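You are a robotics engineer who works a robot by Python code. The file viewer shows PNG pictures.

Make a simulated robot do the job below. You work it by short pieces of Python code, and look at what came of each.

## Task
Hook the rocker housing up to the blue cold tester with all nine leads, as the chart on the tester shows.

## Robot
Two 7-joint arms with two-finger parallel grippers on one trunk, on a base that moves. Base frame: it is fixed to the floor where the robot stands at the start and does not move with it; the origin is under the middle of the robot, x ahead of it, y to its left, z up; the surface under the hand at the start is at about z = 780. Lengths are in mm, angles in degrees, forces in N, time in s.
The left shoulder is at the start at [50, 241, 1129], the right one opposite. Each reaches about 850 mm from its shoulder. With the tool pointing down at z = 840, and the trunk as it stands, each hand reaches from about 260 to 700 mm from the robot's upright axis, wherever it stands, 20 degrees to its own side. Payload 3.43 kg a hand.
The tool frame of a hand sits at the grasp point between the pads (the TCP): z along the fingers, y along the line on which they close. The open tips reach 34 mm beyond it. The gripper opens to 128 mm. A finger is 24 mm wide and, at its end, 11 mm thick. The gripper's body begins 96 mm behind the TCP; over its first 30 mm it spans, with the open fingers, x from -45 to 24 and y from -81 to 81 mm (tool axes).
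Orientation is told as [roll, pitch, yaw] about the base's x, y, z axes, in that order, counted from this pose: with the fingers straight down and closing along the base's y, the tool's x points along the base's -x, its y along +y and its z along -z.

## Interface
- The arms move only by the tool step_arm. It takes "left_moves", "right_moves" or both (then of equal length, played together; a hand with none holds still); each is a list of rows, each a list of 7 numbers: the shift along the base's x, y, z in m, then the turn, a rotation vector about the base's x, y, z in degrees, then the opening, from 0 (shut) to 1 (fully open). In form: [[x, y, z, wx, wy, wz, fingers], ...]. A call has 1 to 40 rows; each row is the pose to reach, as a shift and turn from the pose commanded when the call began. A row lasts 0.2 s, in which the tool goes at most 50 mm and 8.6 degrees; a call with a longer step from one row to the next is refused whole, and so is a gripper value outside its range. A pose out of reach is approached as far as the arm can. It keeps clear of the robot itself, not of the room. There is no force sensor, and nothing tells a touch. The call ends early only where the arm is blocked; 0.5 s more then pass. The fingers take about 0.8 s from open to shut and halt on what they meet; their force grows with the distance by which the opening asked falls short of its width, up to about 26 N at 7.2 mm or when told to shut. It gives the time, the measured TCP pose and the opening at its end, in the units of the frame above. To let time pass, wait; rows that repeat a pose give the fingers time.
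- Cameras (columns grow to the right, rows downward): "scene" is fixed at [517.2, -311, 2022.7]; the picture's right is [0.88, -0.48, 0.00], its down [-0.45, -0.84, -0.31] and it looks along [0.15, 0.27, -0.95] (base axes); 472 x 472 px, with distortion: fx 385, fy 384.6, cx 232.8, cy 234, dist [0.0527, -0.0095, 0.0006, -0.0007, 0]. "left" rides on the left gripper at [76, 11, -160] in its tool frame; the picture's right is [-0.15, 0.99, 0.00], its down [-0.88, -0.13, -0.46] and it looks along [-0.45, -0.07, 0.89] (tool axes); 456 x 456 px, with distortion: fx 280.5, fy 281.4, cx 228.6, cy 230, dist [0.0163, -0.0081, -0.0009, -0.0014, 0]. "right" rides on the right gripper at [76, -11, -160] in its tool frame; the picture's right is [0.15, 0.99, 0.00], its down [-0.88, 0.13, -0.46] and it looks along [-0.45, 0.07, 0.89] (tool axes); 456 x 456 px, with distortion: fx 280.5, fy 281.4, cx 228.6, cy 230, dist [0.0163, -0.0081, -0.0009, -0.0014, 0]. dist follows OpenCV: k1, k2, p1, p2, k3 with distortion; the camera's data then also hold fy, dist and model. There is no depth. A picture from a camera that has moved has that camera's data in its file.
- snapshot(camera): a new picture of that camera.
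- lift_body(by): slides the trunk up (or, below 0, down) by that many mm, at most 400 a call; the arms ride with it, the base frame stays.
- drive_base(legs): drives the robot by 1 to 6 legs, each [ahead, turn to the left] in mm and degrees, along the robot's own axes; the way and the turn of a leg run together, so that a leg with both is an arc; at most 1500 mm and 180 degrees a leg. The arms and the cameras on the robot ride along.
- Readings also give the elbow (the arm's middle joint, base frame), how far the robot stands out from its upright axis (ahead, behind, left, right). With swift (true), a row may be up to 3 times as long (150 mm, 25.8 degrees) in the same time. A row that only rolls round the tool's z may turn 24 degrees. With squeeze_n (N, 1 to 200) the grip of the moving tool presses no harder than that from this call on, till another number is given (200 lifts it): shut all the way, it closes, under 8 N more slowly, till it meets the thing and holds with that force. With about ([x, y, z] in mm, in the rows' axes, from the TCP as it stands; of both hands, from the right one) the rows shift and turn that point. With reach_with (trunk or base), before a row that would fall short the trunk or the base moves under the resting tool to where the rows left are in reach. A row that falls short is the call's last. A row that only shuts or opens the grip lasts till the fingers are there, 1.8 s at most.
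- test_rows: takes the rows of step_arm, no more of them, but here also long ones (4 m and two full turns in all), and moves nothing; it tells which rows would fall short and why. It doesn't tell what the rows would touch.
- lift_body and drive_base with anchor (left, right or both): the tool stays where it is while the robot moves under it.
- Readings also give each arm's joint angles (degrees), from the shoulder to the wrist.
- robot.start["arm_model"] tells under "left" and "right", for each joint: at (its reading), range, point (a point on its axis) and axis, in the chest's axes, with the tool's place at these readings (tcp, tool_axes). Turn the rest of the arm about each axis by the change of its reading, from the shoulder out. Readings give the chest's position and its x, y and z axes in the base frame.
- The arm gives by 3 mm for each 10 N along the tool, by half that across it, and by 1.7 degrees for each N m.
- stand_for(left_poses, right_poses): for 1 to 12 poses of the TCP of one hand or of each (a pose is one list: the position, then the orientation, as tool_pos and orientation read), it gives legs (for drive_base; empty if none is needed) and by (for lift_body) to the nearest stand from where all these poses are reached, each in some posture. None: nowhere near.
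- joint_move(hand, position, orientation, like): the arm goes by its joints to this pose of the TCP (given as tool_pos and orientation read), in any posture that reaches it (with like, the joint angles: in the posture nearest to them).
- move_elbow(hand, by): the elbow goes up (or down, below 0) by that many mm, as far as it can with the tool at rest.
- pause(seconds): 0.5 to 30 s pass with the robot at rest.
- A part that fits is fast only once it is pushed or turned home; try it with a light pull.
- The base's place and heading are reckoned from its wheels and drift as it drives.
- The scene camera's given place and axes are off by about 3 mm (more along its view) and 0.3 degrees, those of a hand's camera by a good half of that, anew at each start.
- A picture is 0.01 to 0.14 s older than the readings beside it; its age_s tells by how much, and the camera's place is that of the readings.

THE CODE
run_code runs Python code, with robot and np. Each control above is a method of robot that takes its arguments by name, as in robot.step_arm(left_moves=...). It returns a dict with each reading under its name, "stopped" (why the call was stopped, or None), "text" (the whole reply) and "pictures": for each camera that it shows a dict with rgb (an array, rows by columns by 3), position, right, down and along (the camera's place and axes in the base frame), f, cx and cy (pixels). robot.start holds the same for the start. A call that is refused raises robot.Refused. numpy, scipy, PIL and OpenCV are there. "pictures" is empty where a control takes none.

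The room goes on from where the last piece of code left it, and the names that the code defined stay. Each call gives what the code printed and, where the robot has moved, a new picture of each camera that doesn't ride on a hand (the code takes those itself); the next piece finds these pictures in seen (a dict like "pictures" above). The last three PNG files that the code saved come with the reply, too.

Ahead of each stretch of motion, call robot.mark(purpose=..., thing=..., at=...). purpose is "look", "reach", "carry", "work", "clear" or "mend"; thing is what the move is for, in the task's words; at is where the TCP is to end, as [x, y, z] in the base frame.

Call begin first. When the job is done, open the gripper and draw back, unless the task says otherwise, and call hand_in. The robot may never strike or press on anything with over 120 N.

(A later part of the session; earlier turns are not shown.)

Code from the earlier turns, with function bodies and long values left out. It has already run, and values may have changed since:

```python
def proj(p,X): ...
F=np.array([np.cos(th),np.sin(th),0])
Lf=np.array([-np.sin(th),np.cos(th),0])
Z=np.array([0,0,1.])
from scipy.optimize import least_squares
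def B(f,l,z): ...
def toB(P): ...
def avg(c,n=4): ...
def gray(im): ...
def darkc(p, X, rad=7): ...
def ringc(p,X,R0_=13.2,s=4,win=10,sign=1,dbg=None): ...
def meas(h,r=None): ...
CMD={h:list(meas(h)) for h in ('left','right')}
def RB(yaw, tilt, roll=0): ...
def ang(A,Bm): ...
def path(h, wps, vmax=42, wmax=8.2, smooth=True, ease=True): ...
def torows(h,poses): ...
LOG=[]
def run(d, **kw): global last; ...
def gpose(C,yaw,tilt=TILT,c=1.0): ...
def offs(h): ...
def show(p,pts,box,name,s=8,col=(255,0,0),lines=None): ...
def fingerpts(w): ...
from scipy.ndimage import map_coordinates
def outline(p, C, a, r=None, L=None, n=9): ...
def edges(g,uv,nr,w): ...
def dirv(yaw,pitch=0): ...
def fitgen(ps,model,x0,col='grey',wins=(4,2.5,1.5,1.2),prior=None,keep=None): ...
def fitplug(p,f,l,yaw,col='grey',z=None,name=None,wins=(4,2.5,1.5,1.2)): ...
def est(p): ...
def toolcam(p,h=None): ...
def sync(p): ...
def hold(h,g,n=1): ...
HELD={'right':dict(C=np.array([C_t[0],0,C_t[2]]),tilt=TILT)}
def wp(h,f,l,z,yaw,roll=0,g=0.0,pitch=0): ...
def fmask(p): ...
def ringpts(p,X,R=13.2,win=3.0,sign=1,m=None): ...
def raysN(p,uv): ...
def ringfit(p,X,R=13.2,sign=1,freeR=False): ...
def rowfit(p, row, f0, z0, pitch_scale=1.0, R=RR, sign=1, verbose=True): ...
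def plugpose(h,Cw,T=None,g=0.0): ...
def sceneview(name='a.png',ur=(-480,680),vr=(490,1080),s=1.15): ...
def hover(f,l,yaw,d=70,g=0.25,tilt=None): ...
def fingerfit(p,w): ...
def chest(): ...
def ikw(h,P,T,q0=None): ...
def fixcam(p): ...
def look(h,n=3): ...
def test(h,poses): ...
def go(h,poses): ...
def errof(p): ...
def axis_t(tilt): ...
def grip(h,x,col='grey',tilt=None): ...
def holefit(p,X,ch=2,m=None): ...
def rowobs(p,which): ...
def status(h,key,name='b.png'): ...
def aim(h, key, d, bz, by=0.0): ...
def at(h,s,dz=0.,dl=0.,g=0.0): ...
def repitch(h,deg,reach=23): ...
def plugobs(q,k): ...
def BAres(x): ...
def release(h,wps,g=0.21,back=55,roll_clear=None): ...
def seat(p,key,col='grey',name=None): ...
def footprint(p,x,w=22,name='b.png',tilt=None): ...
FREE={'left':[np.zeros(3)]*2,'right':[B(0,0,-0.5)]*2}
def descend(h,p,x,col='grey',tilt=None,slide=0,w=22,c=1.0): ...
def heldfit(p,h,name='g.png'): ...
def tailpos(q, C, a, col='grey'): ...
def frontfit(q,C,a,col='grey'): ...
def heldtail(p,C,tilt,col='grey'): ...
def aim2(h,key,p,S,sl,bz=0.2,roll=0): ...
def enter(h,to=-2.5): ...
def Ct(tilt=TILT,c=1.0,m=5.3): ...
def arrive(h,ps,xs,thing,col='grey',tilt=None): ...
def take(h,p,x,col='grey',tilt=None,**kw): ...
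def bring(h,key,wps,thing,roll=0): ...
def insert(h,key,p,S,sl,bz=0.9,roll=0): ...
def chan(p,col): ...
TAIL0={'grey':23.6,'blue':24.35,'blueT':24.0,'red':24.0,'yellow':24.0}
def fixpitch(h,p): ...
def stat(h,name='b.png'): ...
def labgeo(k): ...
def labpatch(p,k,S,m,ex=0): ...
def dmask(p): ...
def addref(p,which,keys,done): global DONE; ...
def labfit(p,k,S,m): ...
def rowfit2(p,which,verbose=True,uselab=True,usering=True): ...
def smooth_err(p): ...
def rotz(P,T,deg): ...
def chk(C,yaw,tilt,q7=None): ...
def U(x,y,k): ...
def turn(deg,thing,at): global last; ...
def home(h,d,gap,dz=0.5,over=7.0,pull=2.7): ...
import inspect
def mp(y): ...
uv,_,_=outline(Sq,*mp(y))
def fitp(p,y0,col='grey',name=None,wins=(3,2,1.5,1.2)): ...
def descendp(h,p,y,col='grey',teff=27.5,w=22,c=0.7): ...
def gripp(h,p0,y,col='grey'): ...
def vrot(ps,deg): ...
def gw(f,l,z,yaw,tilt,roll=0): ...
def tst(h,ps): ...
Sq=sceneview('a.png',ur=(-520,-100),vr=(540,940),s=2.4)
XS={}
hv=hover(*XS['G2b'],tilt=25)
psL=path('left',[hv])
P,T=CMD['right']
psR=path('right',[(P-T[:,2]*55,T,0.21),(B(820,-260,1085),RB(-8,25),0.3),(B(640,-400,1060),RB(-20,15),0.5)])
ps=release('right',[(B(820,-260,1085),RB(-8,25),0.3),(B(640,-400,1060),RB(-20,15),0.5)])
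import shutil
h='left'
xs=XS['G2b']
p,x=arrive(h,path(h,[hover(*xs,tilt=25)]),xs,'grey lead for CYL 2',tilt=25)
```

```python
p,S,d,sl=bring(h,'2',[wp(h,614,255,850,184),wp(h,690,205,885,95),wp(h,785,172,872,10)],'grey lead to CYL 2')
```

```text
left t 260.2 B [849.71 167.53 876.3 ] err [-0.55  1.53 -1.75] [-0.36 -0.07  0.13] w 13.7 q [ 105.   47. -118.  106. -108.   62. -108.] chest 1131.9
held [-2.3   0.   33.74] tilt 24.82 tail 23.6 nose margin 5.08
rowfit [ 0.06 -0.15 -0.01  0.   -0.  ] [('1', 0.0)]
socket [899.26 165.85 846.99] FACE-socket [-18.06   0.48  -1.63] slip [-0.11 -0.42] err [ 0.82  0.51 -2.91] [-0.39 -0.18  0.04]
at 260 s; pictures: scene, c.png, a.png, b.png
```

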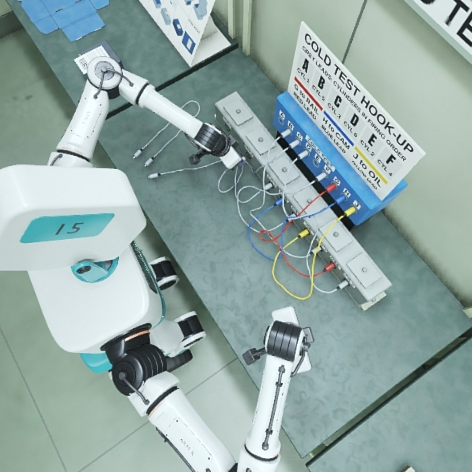

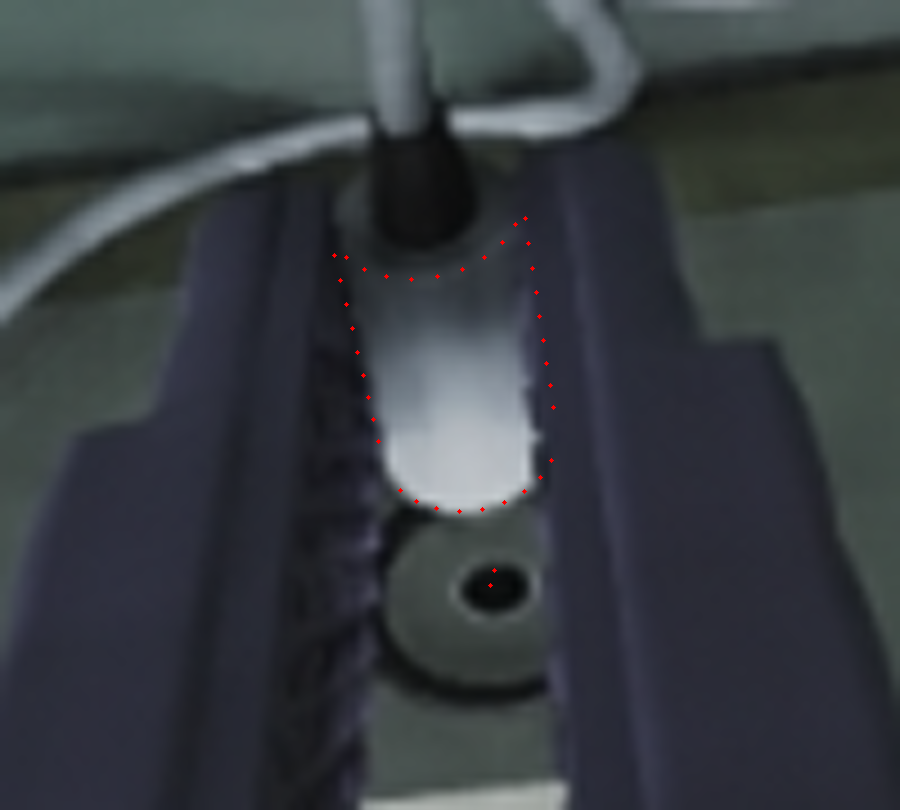

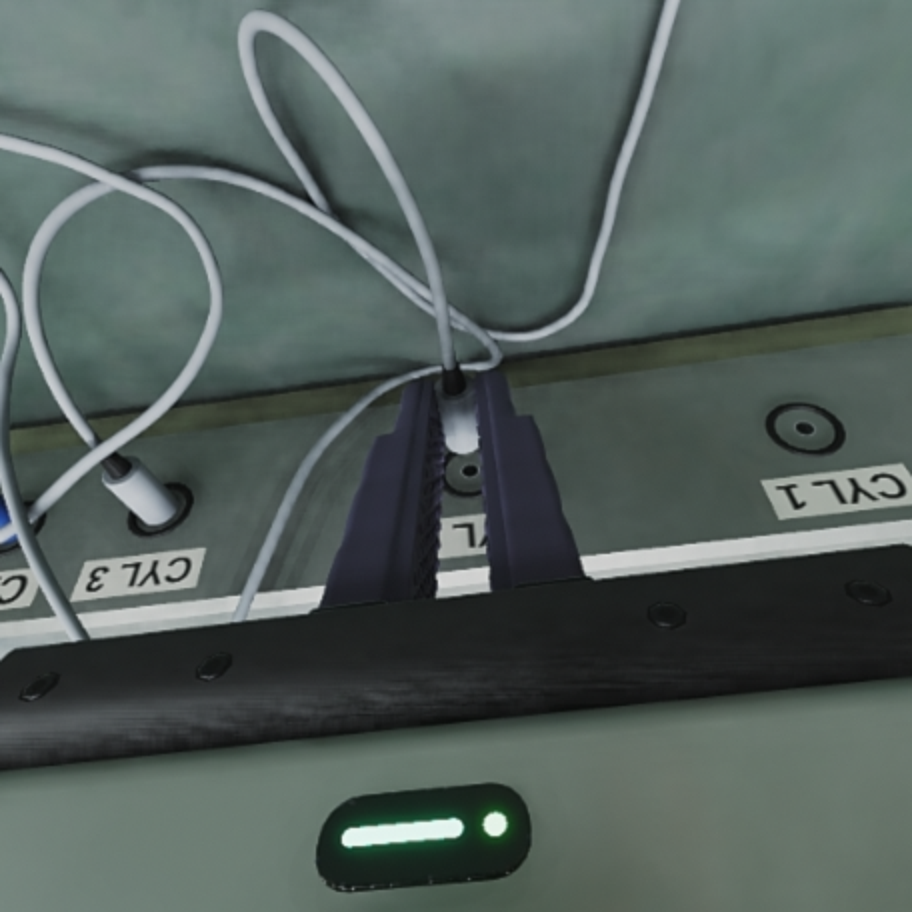

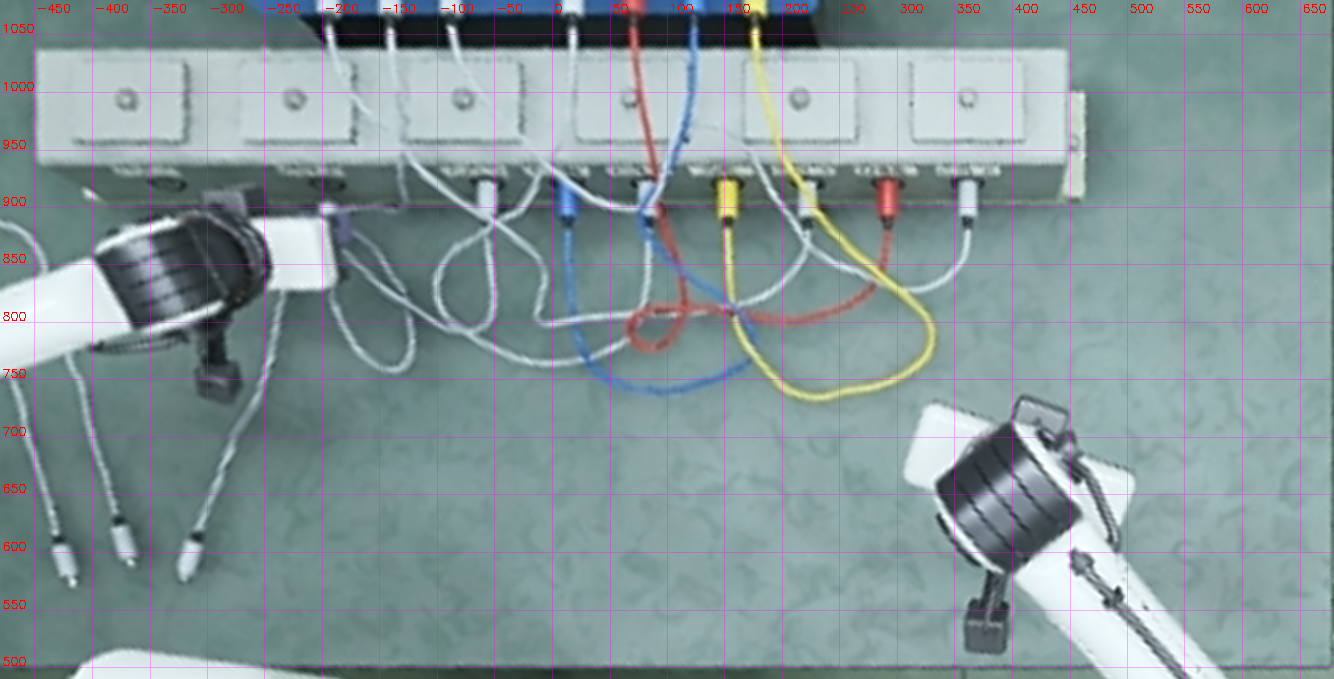

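```python
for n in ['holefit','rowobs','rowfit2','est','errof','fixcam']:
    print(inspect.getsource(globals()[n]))
g_=gray(p) if not isinstance(gray(p),dict) else None
uv=proj(p,S+Z*0.33);print(uv)
u0,v0=int(round(uv[0])),int(round(uv[1]))
np.set_printoptions(linewidth=200)
print(np.round(g_[v0-6:v0+7,u0-6:u0+7]).astype(int))
```

```text
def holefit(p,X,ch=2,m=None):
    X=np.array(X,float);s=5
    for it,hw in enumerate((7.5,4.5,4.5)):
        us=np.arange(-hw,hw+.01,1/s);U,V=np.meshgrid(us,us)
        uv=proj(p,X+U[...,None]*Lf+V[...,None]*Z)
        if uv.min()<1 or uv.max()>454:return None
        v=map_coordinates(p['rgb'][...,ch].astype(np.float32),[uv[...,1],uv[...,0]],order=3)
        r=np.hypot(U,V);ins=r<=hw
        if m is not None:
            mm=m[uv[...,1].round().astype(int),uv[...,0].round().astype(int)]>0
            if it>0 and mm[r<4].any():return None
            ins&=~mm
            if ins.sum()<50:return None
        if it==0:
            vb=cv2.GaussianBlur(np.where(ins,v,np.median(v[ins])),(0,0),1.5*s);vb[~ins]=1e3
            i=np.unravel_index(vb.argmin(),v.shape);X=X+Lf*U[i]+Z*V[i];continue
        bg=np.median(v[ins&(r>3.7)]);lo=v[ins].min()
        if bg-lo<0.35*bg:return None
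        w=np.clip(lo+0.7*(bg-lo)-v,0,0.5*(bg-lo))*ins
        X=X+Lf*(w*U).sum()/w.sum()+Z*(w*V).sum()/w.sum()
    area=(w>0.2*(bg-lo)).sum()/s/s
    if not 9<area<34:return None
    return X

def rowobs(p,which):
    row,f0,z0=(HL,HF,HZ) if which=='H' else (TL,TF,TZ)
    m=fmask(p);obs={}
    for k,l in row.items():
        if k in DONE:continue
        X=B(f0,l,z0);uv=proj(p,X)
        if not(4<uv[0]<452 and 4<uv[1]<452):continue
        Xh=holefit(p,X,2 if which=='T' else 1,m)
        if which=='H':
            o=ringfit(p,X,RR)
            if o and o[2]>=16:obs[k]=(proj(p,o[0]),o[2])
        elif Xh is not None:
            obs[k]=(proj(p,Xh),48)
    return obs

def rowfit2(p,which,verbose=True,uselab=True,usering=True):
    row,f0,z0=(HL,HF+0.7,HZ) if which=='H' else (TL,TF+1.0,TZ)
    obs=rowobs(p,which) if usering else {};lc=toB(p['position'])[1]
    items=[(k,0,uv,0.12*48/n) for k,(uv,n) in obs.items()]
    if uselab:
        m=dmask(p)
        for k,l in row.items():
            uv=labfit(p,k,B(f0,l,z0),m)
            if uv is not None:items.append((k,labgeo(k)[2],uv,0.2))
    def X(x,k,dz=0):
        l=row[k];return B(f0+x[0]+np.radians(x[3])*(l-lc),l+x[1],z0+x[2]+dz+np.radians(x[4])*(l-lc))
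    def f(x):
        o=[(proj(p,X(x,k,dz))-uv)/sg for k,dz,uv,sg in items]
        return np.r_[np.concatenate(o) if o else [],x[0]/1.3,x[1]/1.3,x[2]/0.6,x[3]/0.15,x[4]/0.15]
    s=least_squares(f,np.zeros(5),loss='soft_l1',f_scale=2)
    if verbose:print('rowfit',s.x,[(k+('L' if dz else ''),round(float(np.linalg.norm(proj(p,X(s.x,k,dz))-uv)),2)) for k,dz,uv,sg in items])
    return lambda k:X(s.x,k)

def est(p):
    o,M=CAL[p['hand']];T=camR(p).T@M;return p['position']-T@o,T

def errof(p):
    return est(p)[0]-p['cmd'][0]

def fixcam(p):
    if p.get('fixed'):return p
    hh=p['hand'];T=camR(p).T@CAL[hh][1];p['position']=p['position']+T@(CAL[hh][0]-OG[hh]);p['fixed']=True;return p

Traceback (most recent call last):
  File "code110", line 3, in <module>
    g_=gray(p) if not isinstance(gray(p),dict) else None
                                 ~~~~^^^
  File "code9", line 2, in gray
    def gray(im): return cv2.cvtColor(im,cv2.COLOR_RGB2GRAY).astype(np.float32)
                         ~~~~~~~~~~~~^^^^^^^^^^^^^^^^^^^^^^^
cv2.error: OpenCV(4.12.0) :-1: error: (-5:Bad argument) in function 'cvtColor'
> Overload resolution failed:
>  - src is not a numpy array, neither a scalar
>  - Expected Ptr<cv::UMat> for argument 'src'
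at 260 s; pictures: none, as the robot has not moved
```

```python
g_=gray(p['rgb'])
uv=proj(p,S+Z*0.33);print(uv)
u0,v0=int(round(uv[0])),int(round(uv[1]))
np.set_printoptions(linewidth=200)
print(np.round(g_[v0-5:v0+6,u0-6:u0+7]).astype(int))
def holepx(p,X,R=4.2,ch=None):
    g=gray(p['rgb']) if ch is None else p['rgb'][...,ch].astype(np.float32)
    uv=proj(p,X)
    for it in range(3):
        U,V=np.meshgrid(np.arange(-R,R+.01,.2),np.arange(-R,R+.01,.2))
        v=map_coordinates(g,[uv[1]+V,uv[0]+U],order=3);ins=(U/R)**2+(V/(R*0.8))**2<=1
        lo=v[ins].min();bg=np.percentile(v[ins],85);w=np.clip(lo+0.6*(bg-lo)-v,0,0.4*(bg-lo))*ins
        uv=uv+np.array([(w*U).sum(),(w*V).sum()])/w.sum()
    return uv
hp=holepx(p,S+Z*0.33);print(hp)
def onf(p,uv,S):
    r=least_squares(lambda y:proj(p,S+Lf*y[0]+Z*y[1])-uv,[0,0]);return r.x
print('hole minus model (l,z)',onf(p,hp,S+Z*0.33))
print('CYL1 hole', onf(p,holepx(p,rowfit2(p,'H',False)('1')+Z*0.33),rowfit2(p,'H',False)('1')+Z*0.33))
```

```text
[233.99 234.88]
[[ 76  73  69  71  72  71  71  70  71  72  73  74  78]
 [ 74  73  73  73  78  78  76  79  77  77  74  76  77]
 [ 72  74  74  78  83  74  61  62  61  72  81  81  73]
 [ 72  73  78  89  56  34  25  24  21  35  68  92  64]
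 [ 73  75  86  64  26  15  16  15  13  14  45 105  64]
 [ 71  77  99  42  12  14  16  16  14  10  39  99  69]
 [ 70  74  95  54  17  11  13  13  12  21  54  89  69]
 [ 69  71  79  86  50  28  20  22  31  54  81  77  68]
 [ 67  69  69  75  91  80  62  66  79  84  76  69  65]
 [ 63  66  65  66  72  74  75  75  71  69  67  69  64]
 [ 60  62  62  63  63  64  66  66  65  64  63  65  63]]
[234.61 234.98]
hole minus model (l,z) [0.5  0.18]
CYL1 hole [ 0.01 -0.06]
at 260 s; pictures: none, as the robot has not moved
```

```python
S2=S+Lf*0.5+Z*0.15
p,d,gap,ok=insert(h,'2',p,S2,sl,bz=0.6);print(ok)
```

```text
aim d [-18.06  -0.44  -2.11]
left t 261.5 B [862.24 167.27 879.8 ] err [-3.39  0.83 -0.77] [-0.14  0.51  0.06] w 13.7 q [ 105.   46. -117.  103. -107.   62. -111.] chest 1131.9
rowfit [-0.24  0.28  0.16 -0.01  0.02] [('1', 0.06), ('1L', 0.15)]
socket [898.97 166.28 847.15] FACE-socket [-5.91  0.6   1.97] slip [-0.56 -0.25] err [-2.57  0.42 -1.53] [-0.09  0.48  0.07]
   gap by picture -4.72 pitch change -2.79
left t 263.0 B [867.67 167.37 881.1 ] err [ 3.73  0.93 -0.47] [ 0.01 -0.08  0.1 ] w 13.7 q [ 105.   46. -117.  103. -107.   62. -110.] chest 1131.4
rowfit [-0.99 -0.42 -0.03 -0.03 -0.  ] [('1', 0.07), ('1L', 0.15)]
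socket [898.22 165.58 846.98] FACE-socket [-0.84  0.74  2.14] slip [-0.92 -0.24] err [ 3.11  0.03 -2.88] [-0.14 -0.18 -0.15]
   gap by picture 0.16 pitch change -4.3
True
at 263 s; pictures: scene, b.png
```

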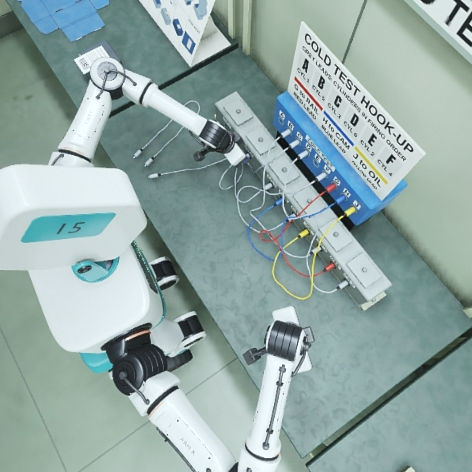

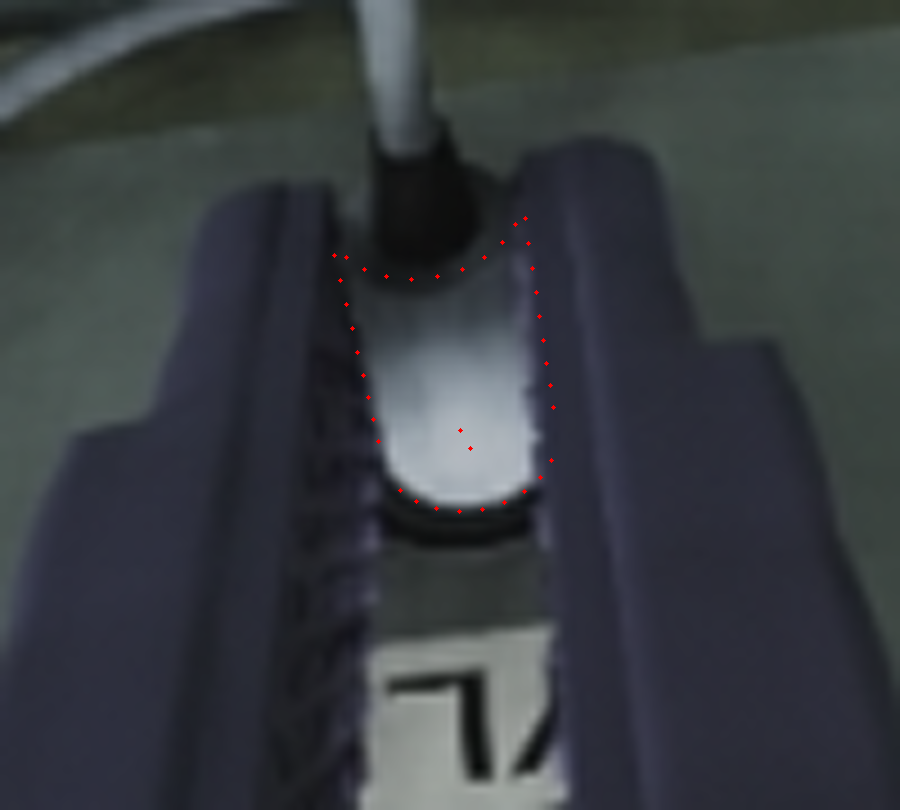

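```python
Sq=sceneview('a.png',ur=(-520,-50),vr=(540,940),s=2.2)
xs,e=fitplug(Sq,594,316,160,wins=(2,1.5,1,1));print(xs,e)
hv=hover(*xs,tilt=27)
ps=release(h,[(B(790,185,945),RB(15,25),0.22),(B(690,255,935),RB(95,26),0.24),hv])
pp=LOG[-1]
g2=rowfit2(pp,'H');S_=g2('2')+Z*0.33
m_=lambda y:(S_+F*y[0]+Lf*y[1]-(F*np.cos(np.radians(y[2]))-Z*np.sin(np.radians(y[2])))*14,F*np.cos(np.radians(y[2]))-Z*np.sin(np.radians(y[2])),7.4,28)
y,e,_=fitgen([pp],m_,[0,0,0],'grey',wins=(3,1.5,1.2));print(y,e)
C_,a_,_,_=m_([y[0],y[1],0]);print('tail',tailpos(pp,C_,a_),'flat would be',TAIL0['grey'])
```

```text
[596.26 315.45 159.32] 0.319173301420356
left t 263.9 B [863.92 169.22 883.1 ] err [-0.01  2.78  1.53] [-0.16 -0.2  -0.08] w 27.4 q [ 105.   46. -117.  104. -107.   62. -110.] chest 1131.8
seat 2 (array([0.48, 0.1 ]), 0.06) err [0.27 1.28 0.8 ]
rowfit [ 0.03  0.23 -0.08  0.03  0.03] [('1', 0.01), ('2L', 0.03)]
[0.26 0.13 2.28] 0.16107176970534473
tail 22.00000000000007 flat would be 23.6
at 264 s; pictures: scene, a.png, c.png
```

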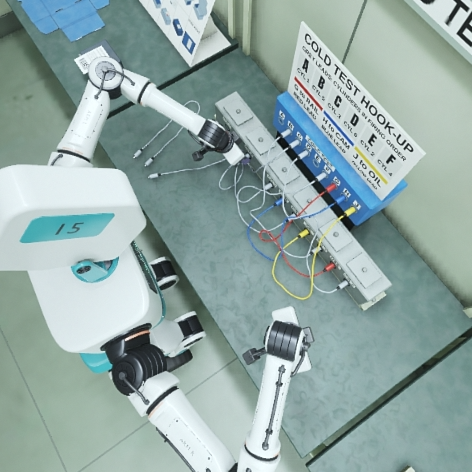

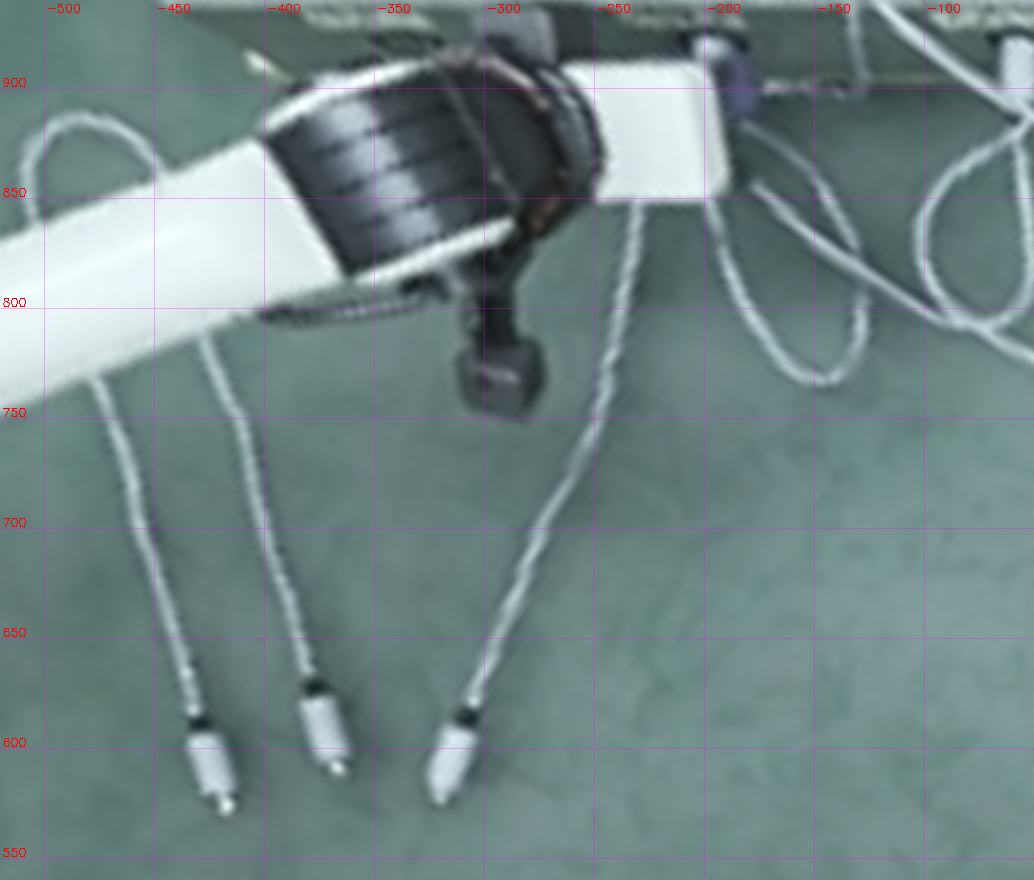

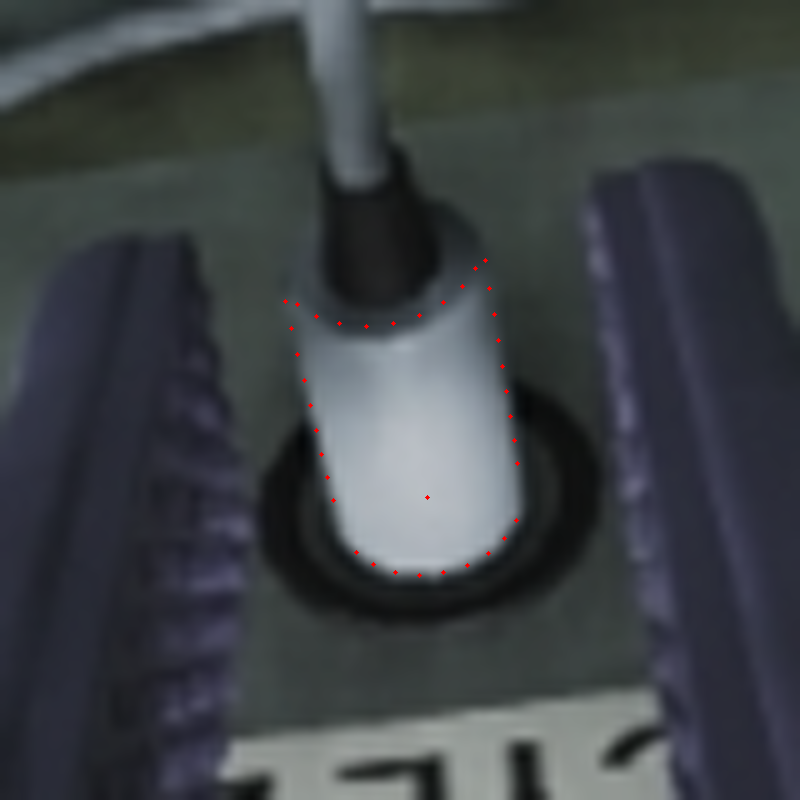

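```python
p,x=arrive(h,ps,xs,'free plug of the CYL 2 lead',tilt=27)
print(fitp(p,[*x,0.5]))
```

```text
left t 268.7 B [641.33 298.64 878.3 ] err [-0.97  0.56  0.69] [0.05 0.19 0.18] w 31.4 q [ 110.   62. -123.  109.  -73.   97.   28.] chest 1129.6
plug [596.66 312.49 161.67] 0.25 err [ 0.93 -0.86 -0.96]
(array([596.76, 312.44, 161.61,  -1.08]), 0.22048533170664006)
at 269 s; pictures: scene, a.png, b.png, c.png
```

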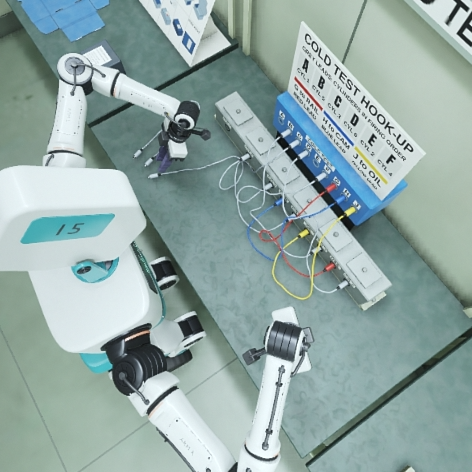

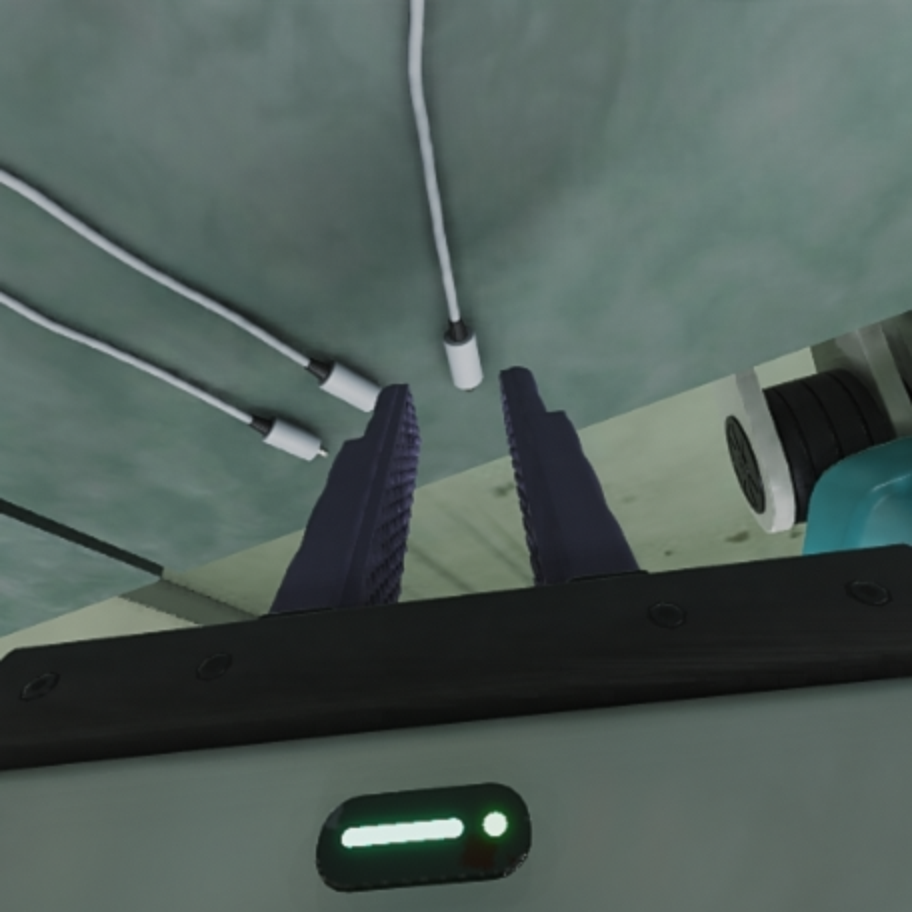

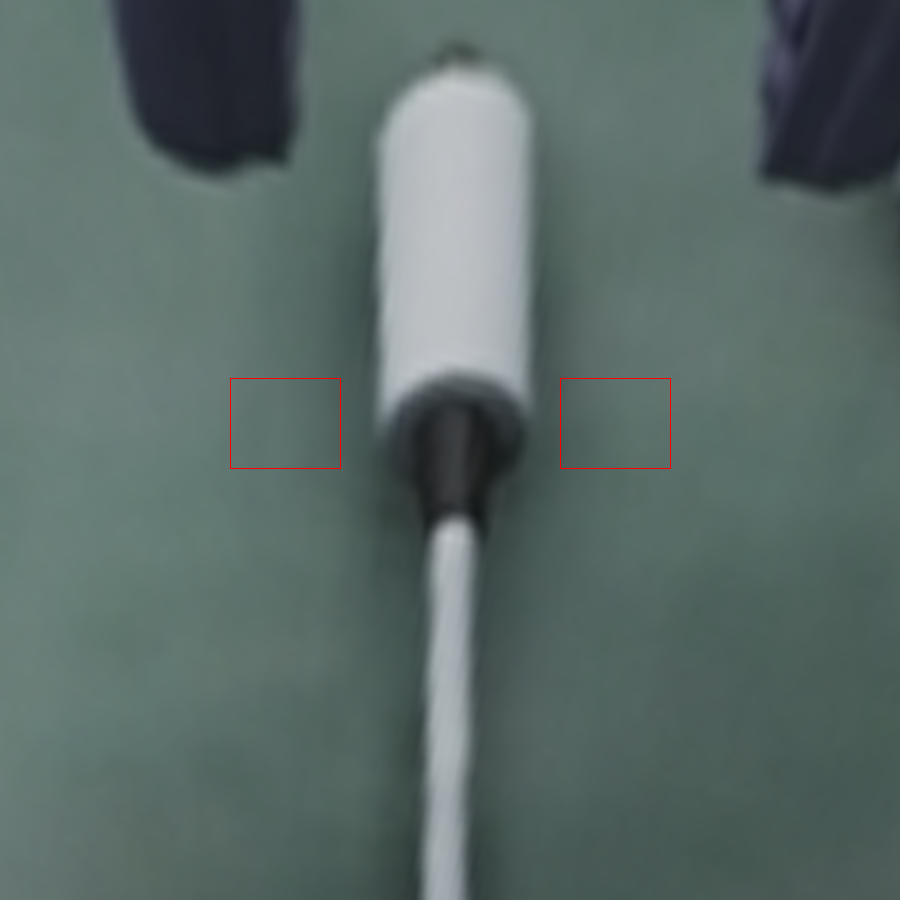

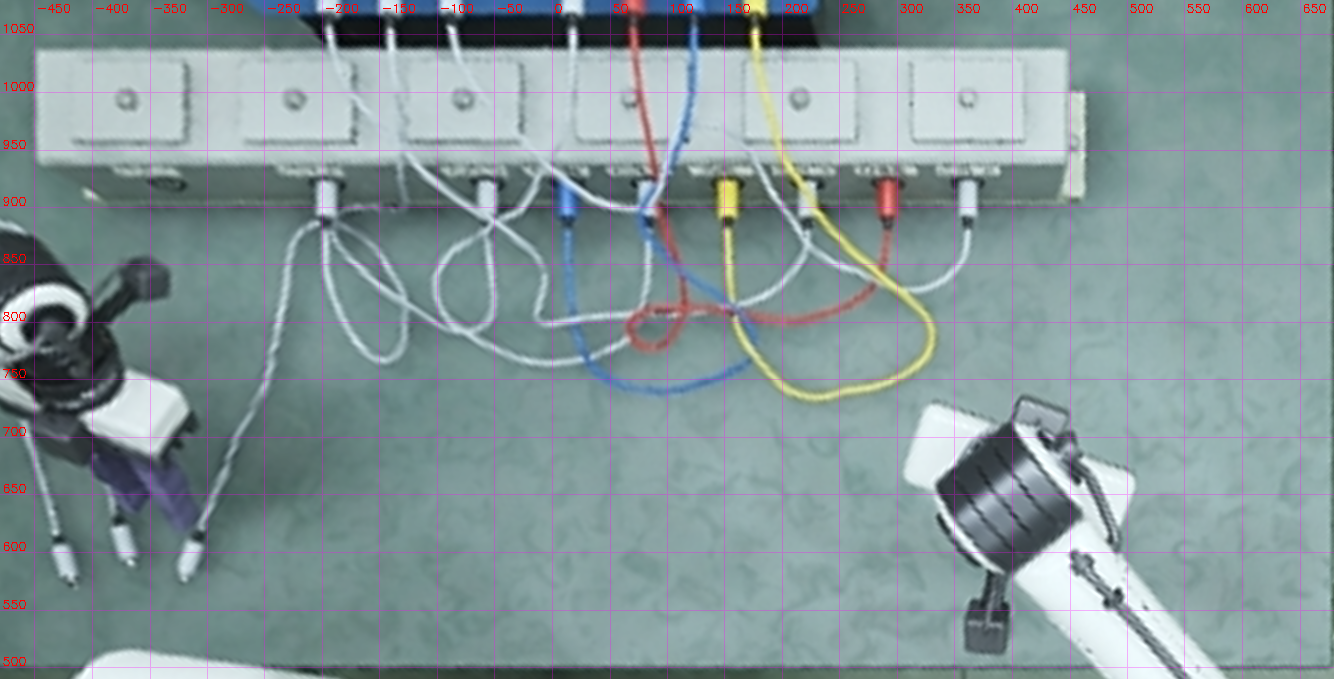

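```python
x2=take(h,p,x,tilt=27)
# D's and F's cables near port E, from the earlier right-hand picture and the scene
cands=[q for q in LOG if q['hand']=='right' and abs(toB(q['cmd'][0])[2]-1085)<1 and abs(toB(q['cmd'][0])[1]+70)<2]
q=cands[-1];Sq=sceneview('c.png',ur=(-150,150),vr=(850,1100),s=3.5)
# scene points of D's cable (as rectified on z=787): 
for (u,v) in[(-88,1050),(-65,1005),(-35,965),(-10,942),(30,910),(75,898)]:
    X=B(v,-u,787);c=Sq['position']
    pts=np.array([c+(X-c)*(z-c[2])/(787-c[2]) for z in np.arange(880,1010,10)])
    uv=proj(q,pts);print((u,v),[(int(z),tuple((2*w).round().astype(int))) for z,w in zip(np.arange(880,1010,10)[::2],uv[::2])])
```

```text
left t 269.8 B [611.81 310.61 815.9 ] err [0.47 2.42 0.71] [-0.   -0.   -0.07] w 22.0 q [ 100.   66. -123.  112.  -80.   90.   31.] chest 1130.8
plug [595.37 313.75 161.59] 0.23 in tool [-1.99  0.67 33.77] want [-2.25  0.   33.97] corner over bench 0.91
left t 270.6 B [611.61 310.63 815.9 ] err [0.27 2.44 0.71] [-0.   -0.   -0.07] w 13.7 q [ 101.   66. -123.  112.  -80.   90.   31.] chest 1130.6
held {'C': array([-2.04,  0.  , 33.79]), 'tilt': 27.098249920355, 'col': 'grey', 'dy': np.float64(-0.0499250042205309)} before [-1.98  0.67 33.76] fit [ 0.06 -0.05] 0.25
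held [-2.05  0.   33.68] tilt 27.53 tail 23.6 nose margin 5.02
(-88, 1050) [(880, (np.int64(644), np.int64(391))), (900, (np.int64(640), np.int64(402))), (920, (np.int64(636), np.int64(414))), (940, (np.int64(631), np.int64(427))), (960, (np.int64(627), np.int64(441))), (980, (np.int64(621), np.int64(457))), (1000, (np.int64(615), np.int64(475)))]
(-65, 1005) [(880, (np.int64(627), np.int64(351))), (900, (np.int64(622), np.int64(361))), (920, (np.int64(617), np.int64(373))), (940, (np.int64(612), np.int64(386))), (960, (np.int64(606), np.int64(400))), (980, (np.int64(599), np.int64(416))), (1000, (np.int64(592), np.int64(433)))]
(-35, 965) [(880, (np.int64(596), np.int64(309))), (900, (np.int64(590), np.int64(319))), (920, (np.int64(584), np.int64(330))), (940, (np.int64(577), np.int64(342))), (960, (np.int64(569), np.int64(356))), (980, (np.int64(560), np.int64(372))), (1000, (np.int64(551), np.int64(389)))]
(-10, 942) [(880, (np.int64(565), np.int64(282))), (900, (np.int64(558), np.int64(291))), (920, (np.int64(550), np.int64(302))), (940, (np.int64(542), np.int64(314))), (960, (np.int64(532), np.int64(327))), (980, (np.int64(522), np.int64(342))), (1000, (np.int64(510), np.int64(359)))]
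(30, 910) [(880, (np.int64(509), np.int64(240))), (900, (np.int64(500), np.int64(249))), (920, (np.int64(490), np.int64(259))), (940, (np.int64(478), np.int64(270))), (960, (np.int64(466), np.int64(282))), (980, (np.int64(451), np.int64(296))), (1000, (np.int64(435), np.int64(312)))]
(75, 898) [(880, (np.int64(441), np.int64(222))), (900, (np.int64(429), np.int64(231))), (920, (np.int64(416), np.int64(240))), (940, (np.int64(401), np.int64(251))), (960, (np.int64(385), np.int64(263))), (980, (np.int64(366), np.int64(276))), (1000, (np.int64(345), np.int64(292)))]
at 271 s; pictures: scene, b.png, g.png, c.png
```

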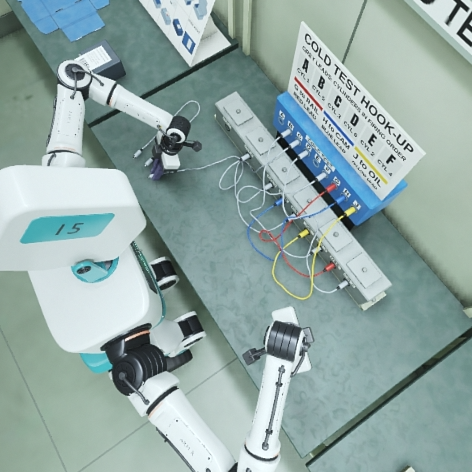

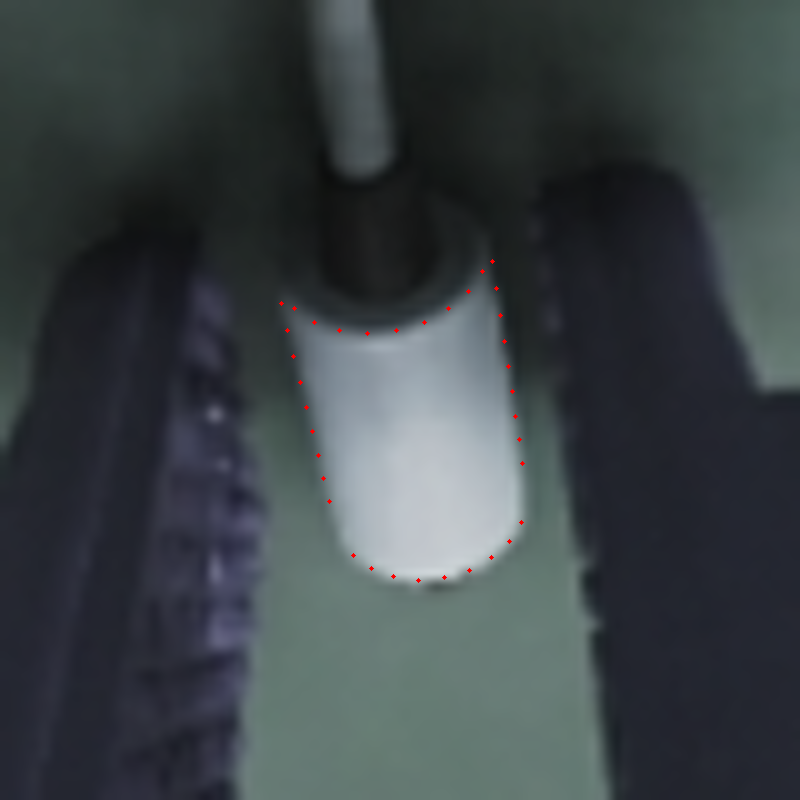

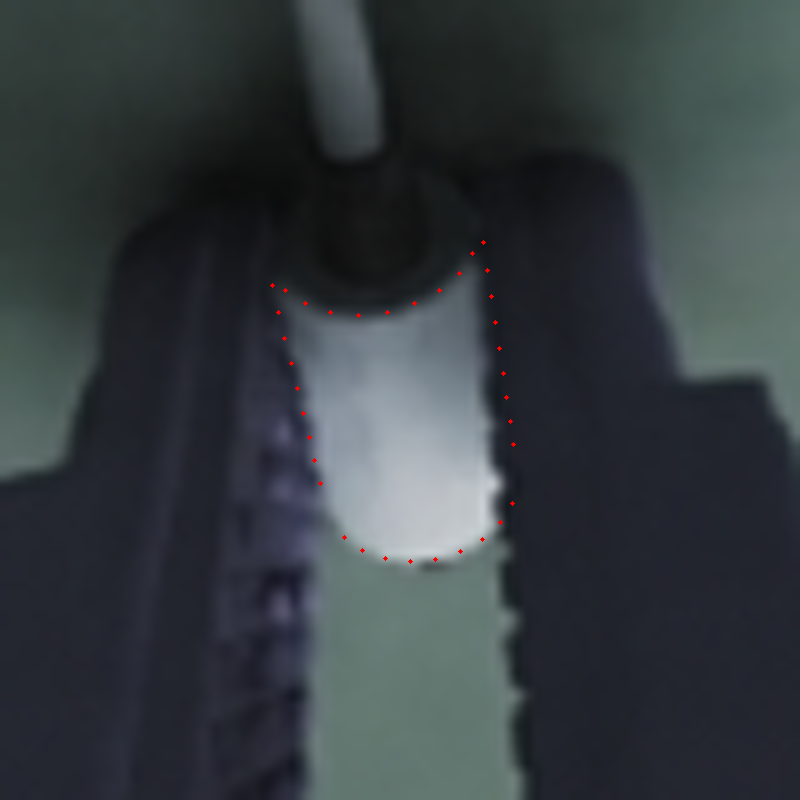

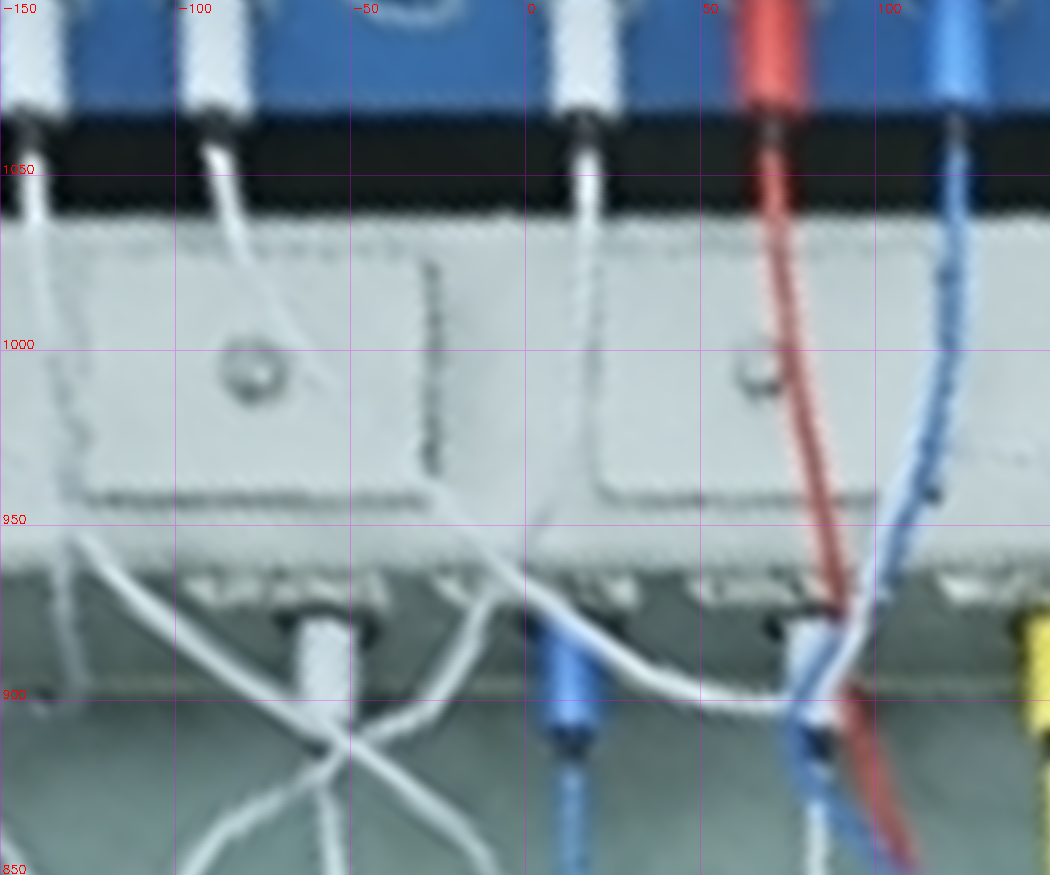

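```python
p,S,d,sl=bring(h,'E',[wp(h,606,305,855,155),wp(h,710,185,970,85),wp(h,865,0,1035,8)],'CYL 2 lead to port E')
hp=holepx(p,S,ch=2);print('hole minus model (l,z)',onf(p,hp,S))
```

```text
left t 275.7 B [ 947.83  -28.37 1024.6 ] err [-0.09  2.47  1.28] [-0.37  0.09  0.02] w 13.7 q [ 108.    8. -103.   60.  -93.   76. -121.] chest 1130.7
held [-1.92  0.   33.94] tilt 26.31 tail 23.65 nose margin 4.94
rowfit [ 0.79 -0.37 -0.51 -0.02 -0.11] [('BL', 0.0), ('CL', 0.08), ('GL', 0.15), ('HL', 0.1), ('JL', 0.02)]
socket [999.09 -31.21 992.71] FACE-socket [-20.09   1.8    2.06] slip [-0.02  0.08] err [-0.32  1.6   0.37] [-0.3  -0.04 -0.03]
hole minus model (l,z) [-0.02  0.02]
at 276 s; pictures: scene, c.png, a.png, b.png
```

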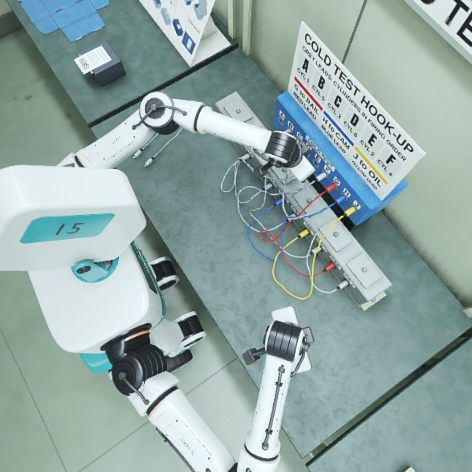

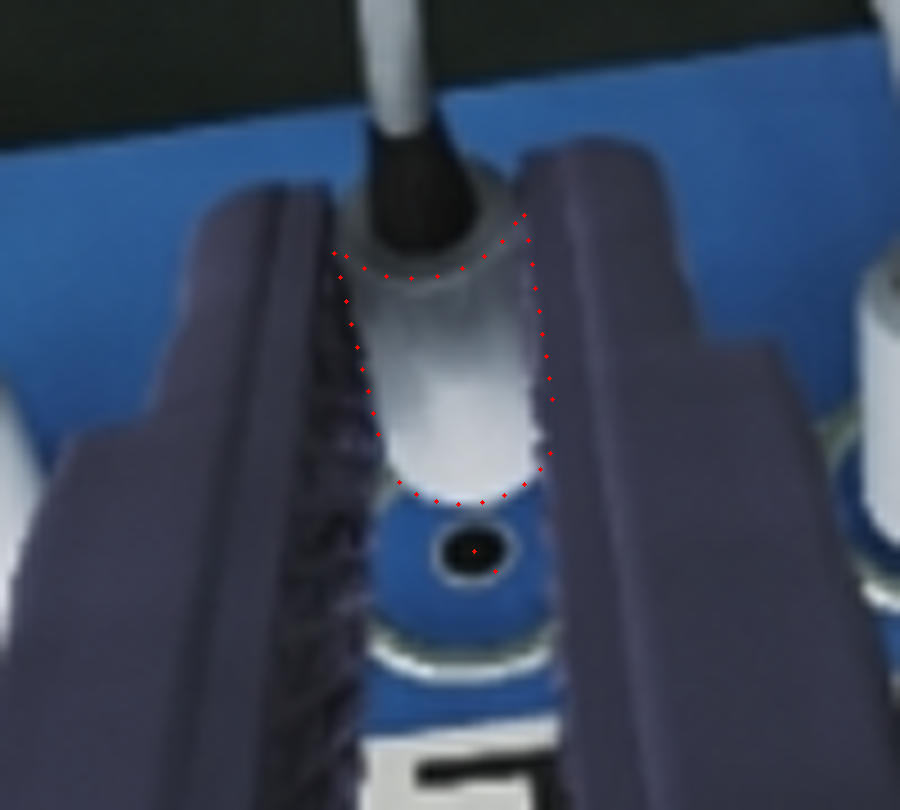

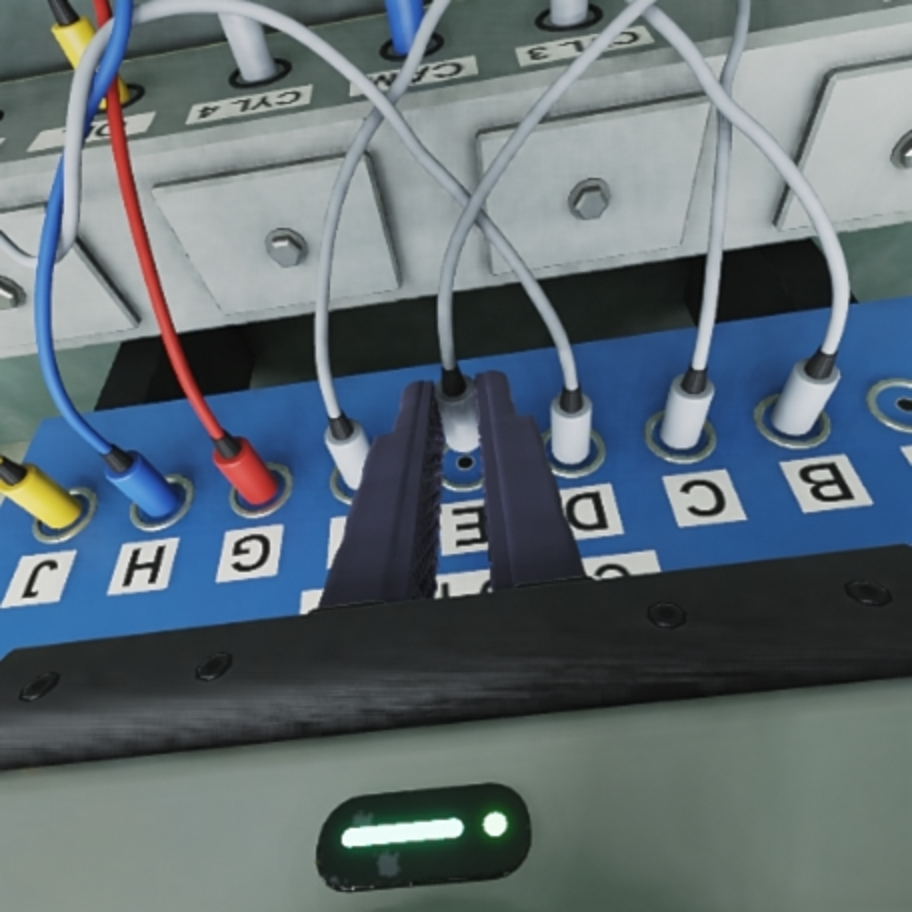

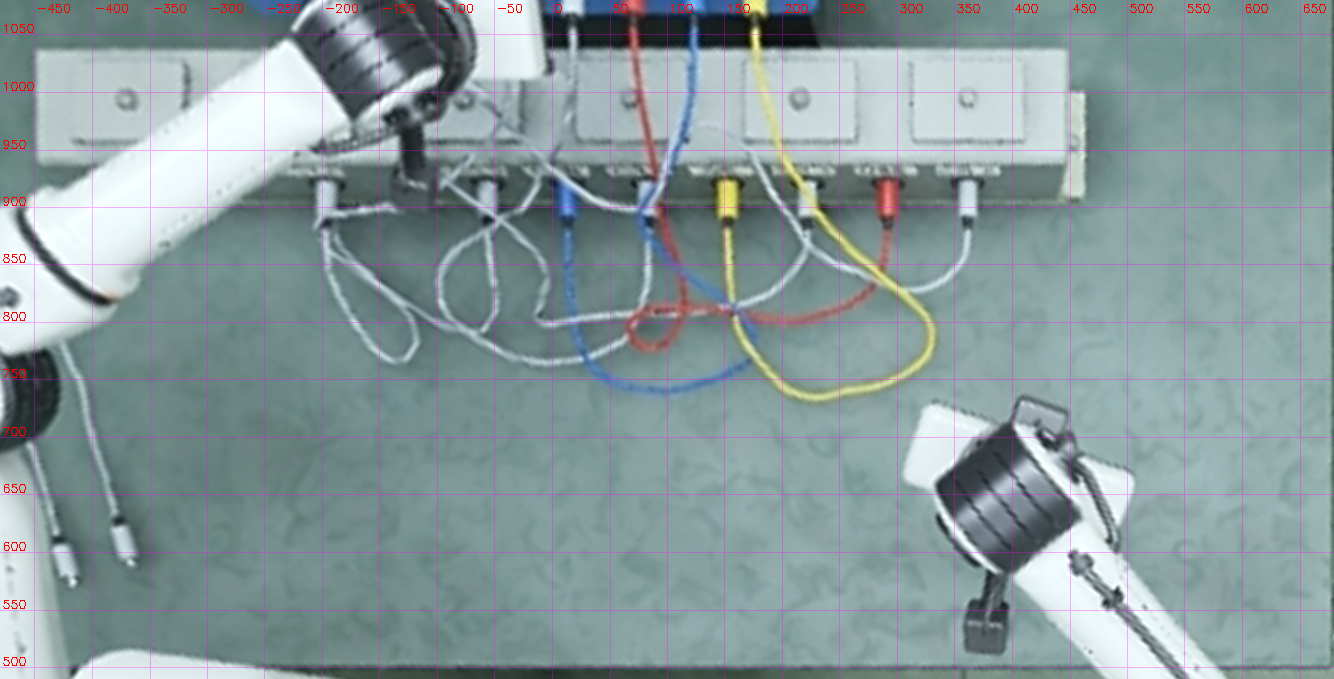

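```python
def insert2(h,key,p,S,sl,bz=-0.2):
    aim2(h,key,p,S,sl,bz,0)
    assert test(h,[at(h,-5),at(h,9)])
    p,d,gap=enter(h)
    if gap<-6.6:
        print('NOT ENTERED WELL');return p,d,gap,False
    H=HELD[h];pc=np.degrees((heldtail(p,H['C'],H['tilt'],H.get('col','grey'))-TAIL0[H.get('col','grey')])/40)
    dz=float(np.clip(0.3*pc+0.3,-0.8,0.8));print('dz',dz)
    p,d,gap=home(h,d,gap,dz)
    return p,d,gap,gap>-1.0
p,d,gap,ok=insert2(h,'E',p,S,sl,bz=-0.1);print(ok)
```

```text
aim d [-20.09   1.88   2.06]
left t 276.9 B [ 963.5   -31.63 1023.8 ] err [-2.64  1.09  1.99] [-0.05  0.51  0.1 ] w 13.7 q [ 106.    4. -102.   49.  -91.   77. -127.] chest 1130.5
rowfit [ 1.49 -0.03 -0.31 -0.07 -0.07] [('BL', 0.03), ('CL', 0.09), ('GL', 0.09), ('HL', 0.05), ('JL', 0.03)]
socket [999.81 -30.87 992.91] FACE-socket [-5.87 -0.48  0.47] slip [ 0.24 -0.08] err [-2.71  1.24  1.41] [0.04 0.51 0.17]
   gap by picture -5.1 pitch change 0.43
dz 0.428915503904434
left t 278.5 B [ 967.41  -32.8  1023.9 ] err [ 2.54 -0.08  1.66] [ 0.13 -0.38  0.14] w 13.7 q [ 106.    4. -102.   50.  -92.   76. -127.] chest 1130.6
rowfit [ 1.29 -0.48 -0.51 -0.07 -0.08] [('BL', 0.04), ('CL', 0.11), ('GL', 0.08), ('HL', 0.04)]
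socket [999.6  -31.32 992.71] FACE-socket [-0.58 -0.38  0.33] slip [ 0.24 -0.05] err [3.21 0.9  0.18] [ 0.06 -0.36  0.2 ]
   gap by picture 0.04 pitch change 0.29
True
at 279 s; pictures: scene, b.png
```

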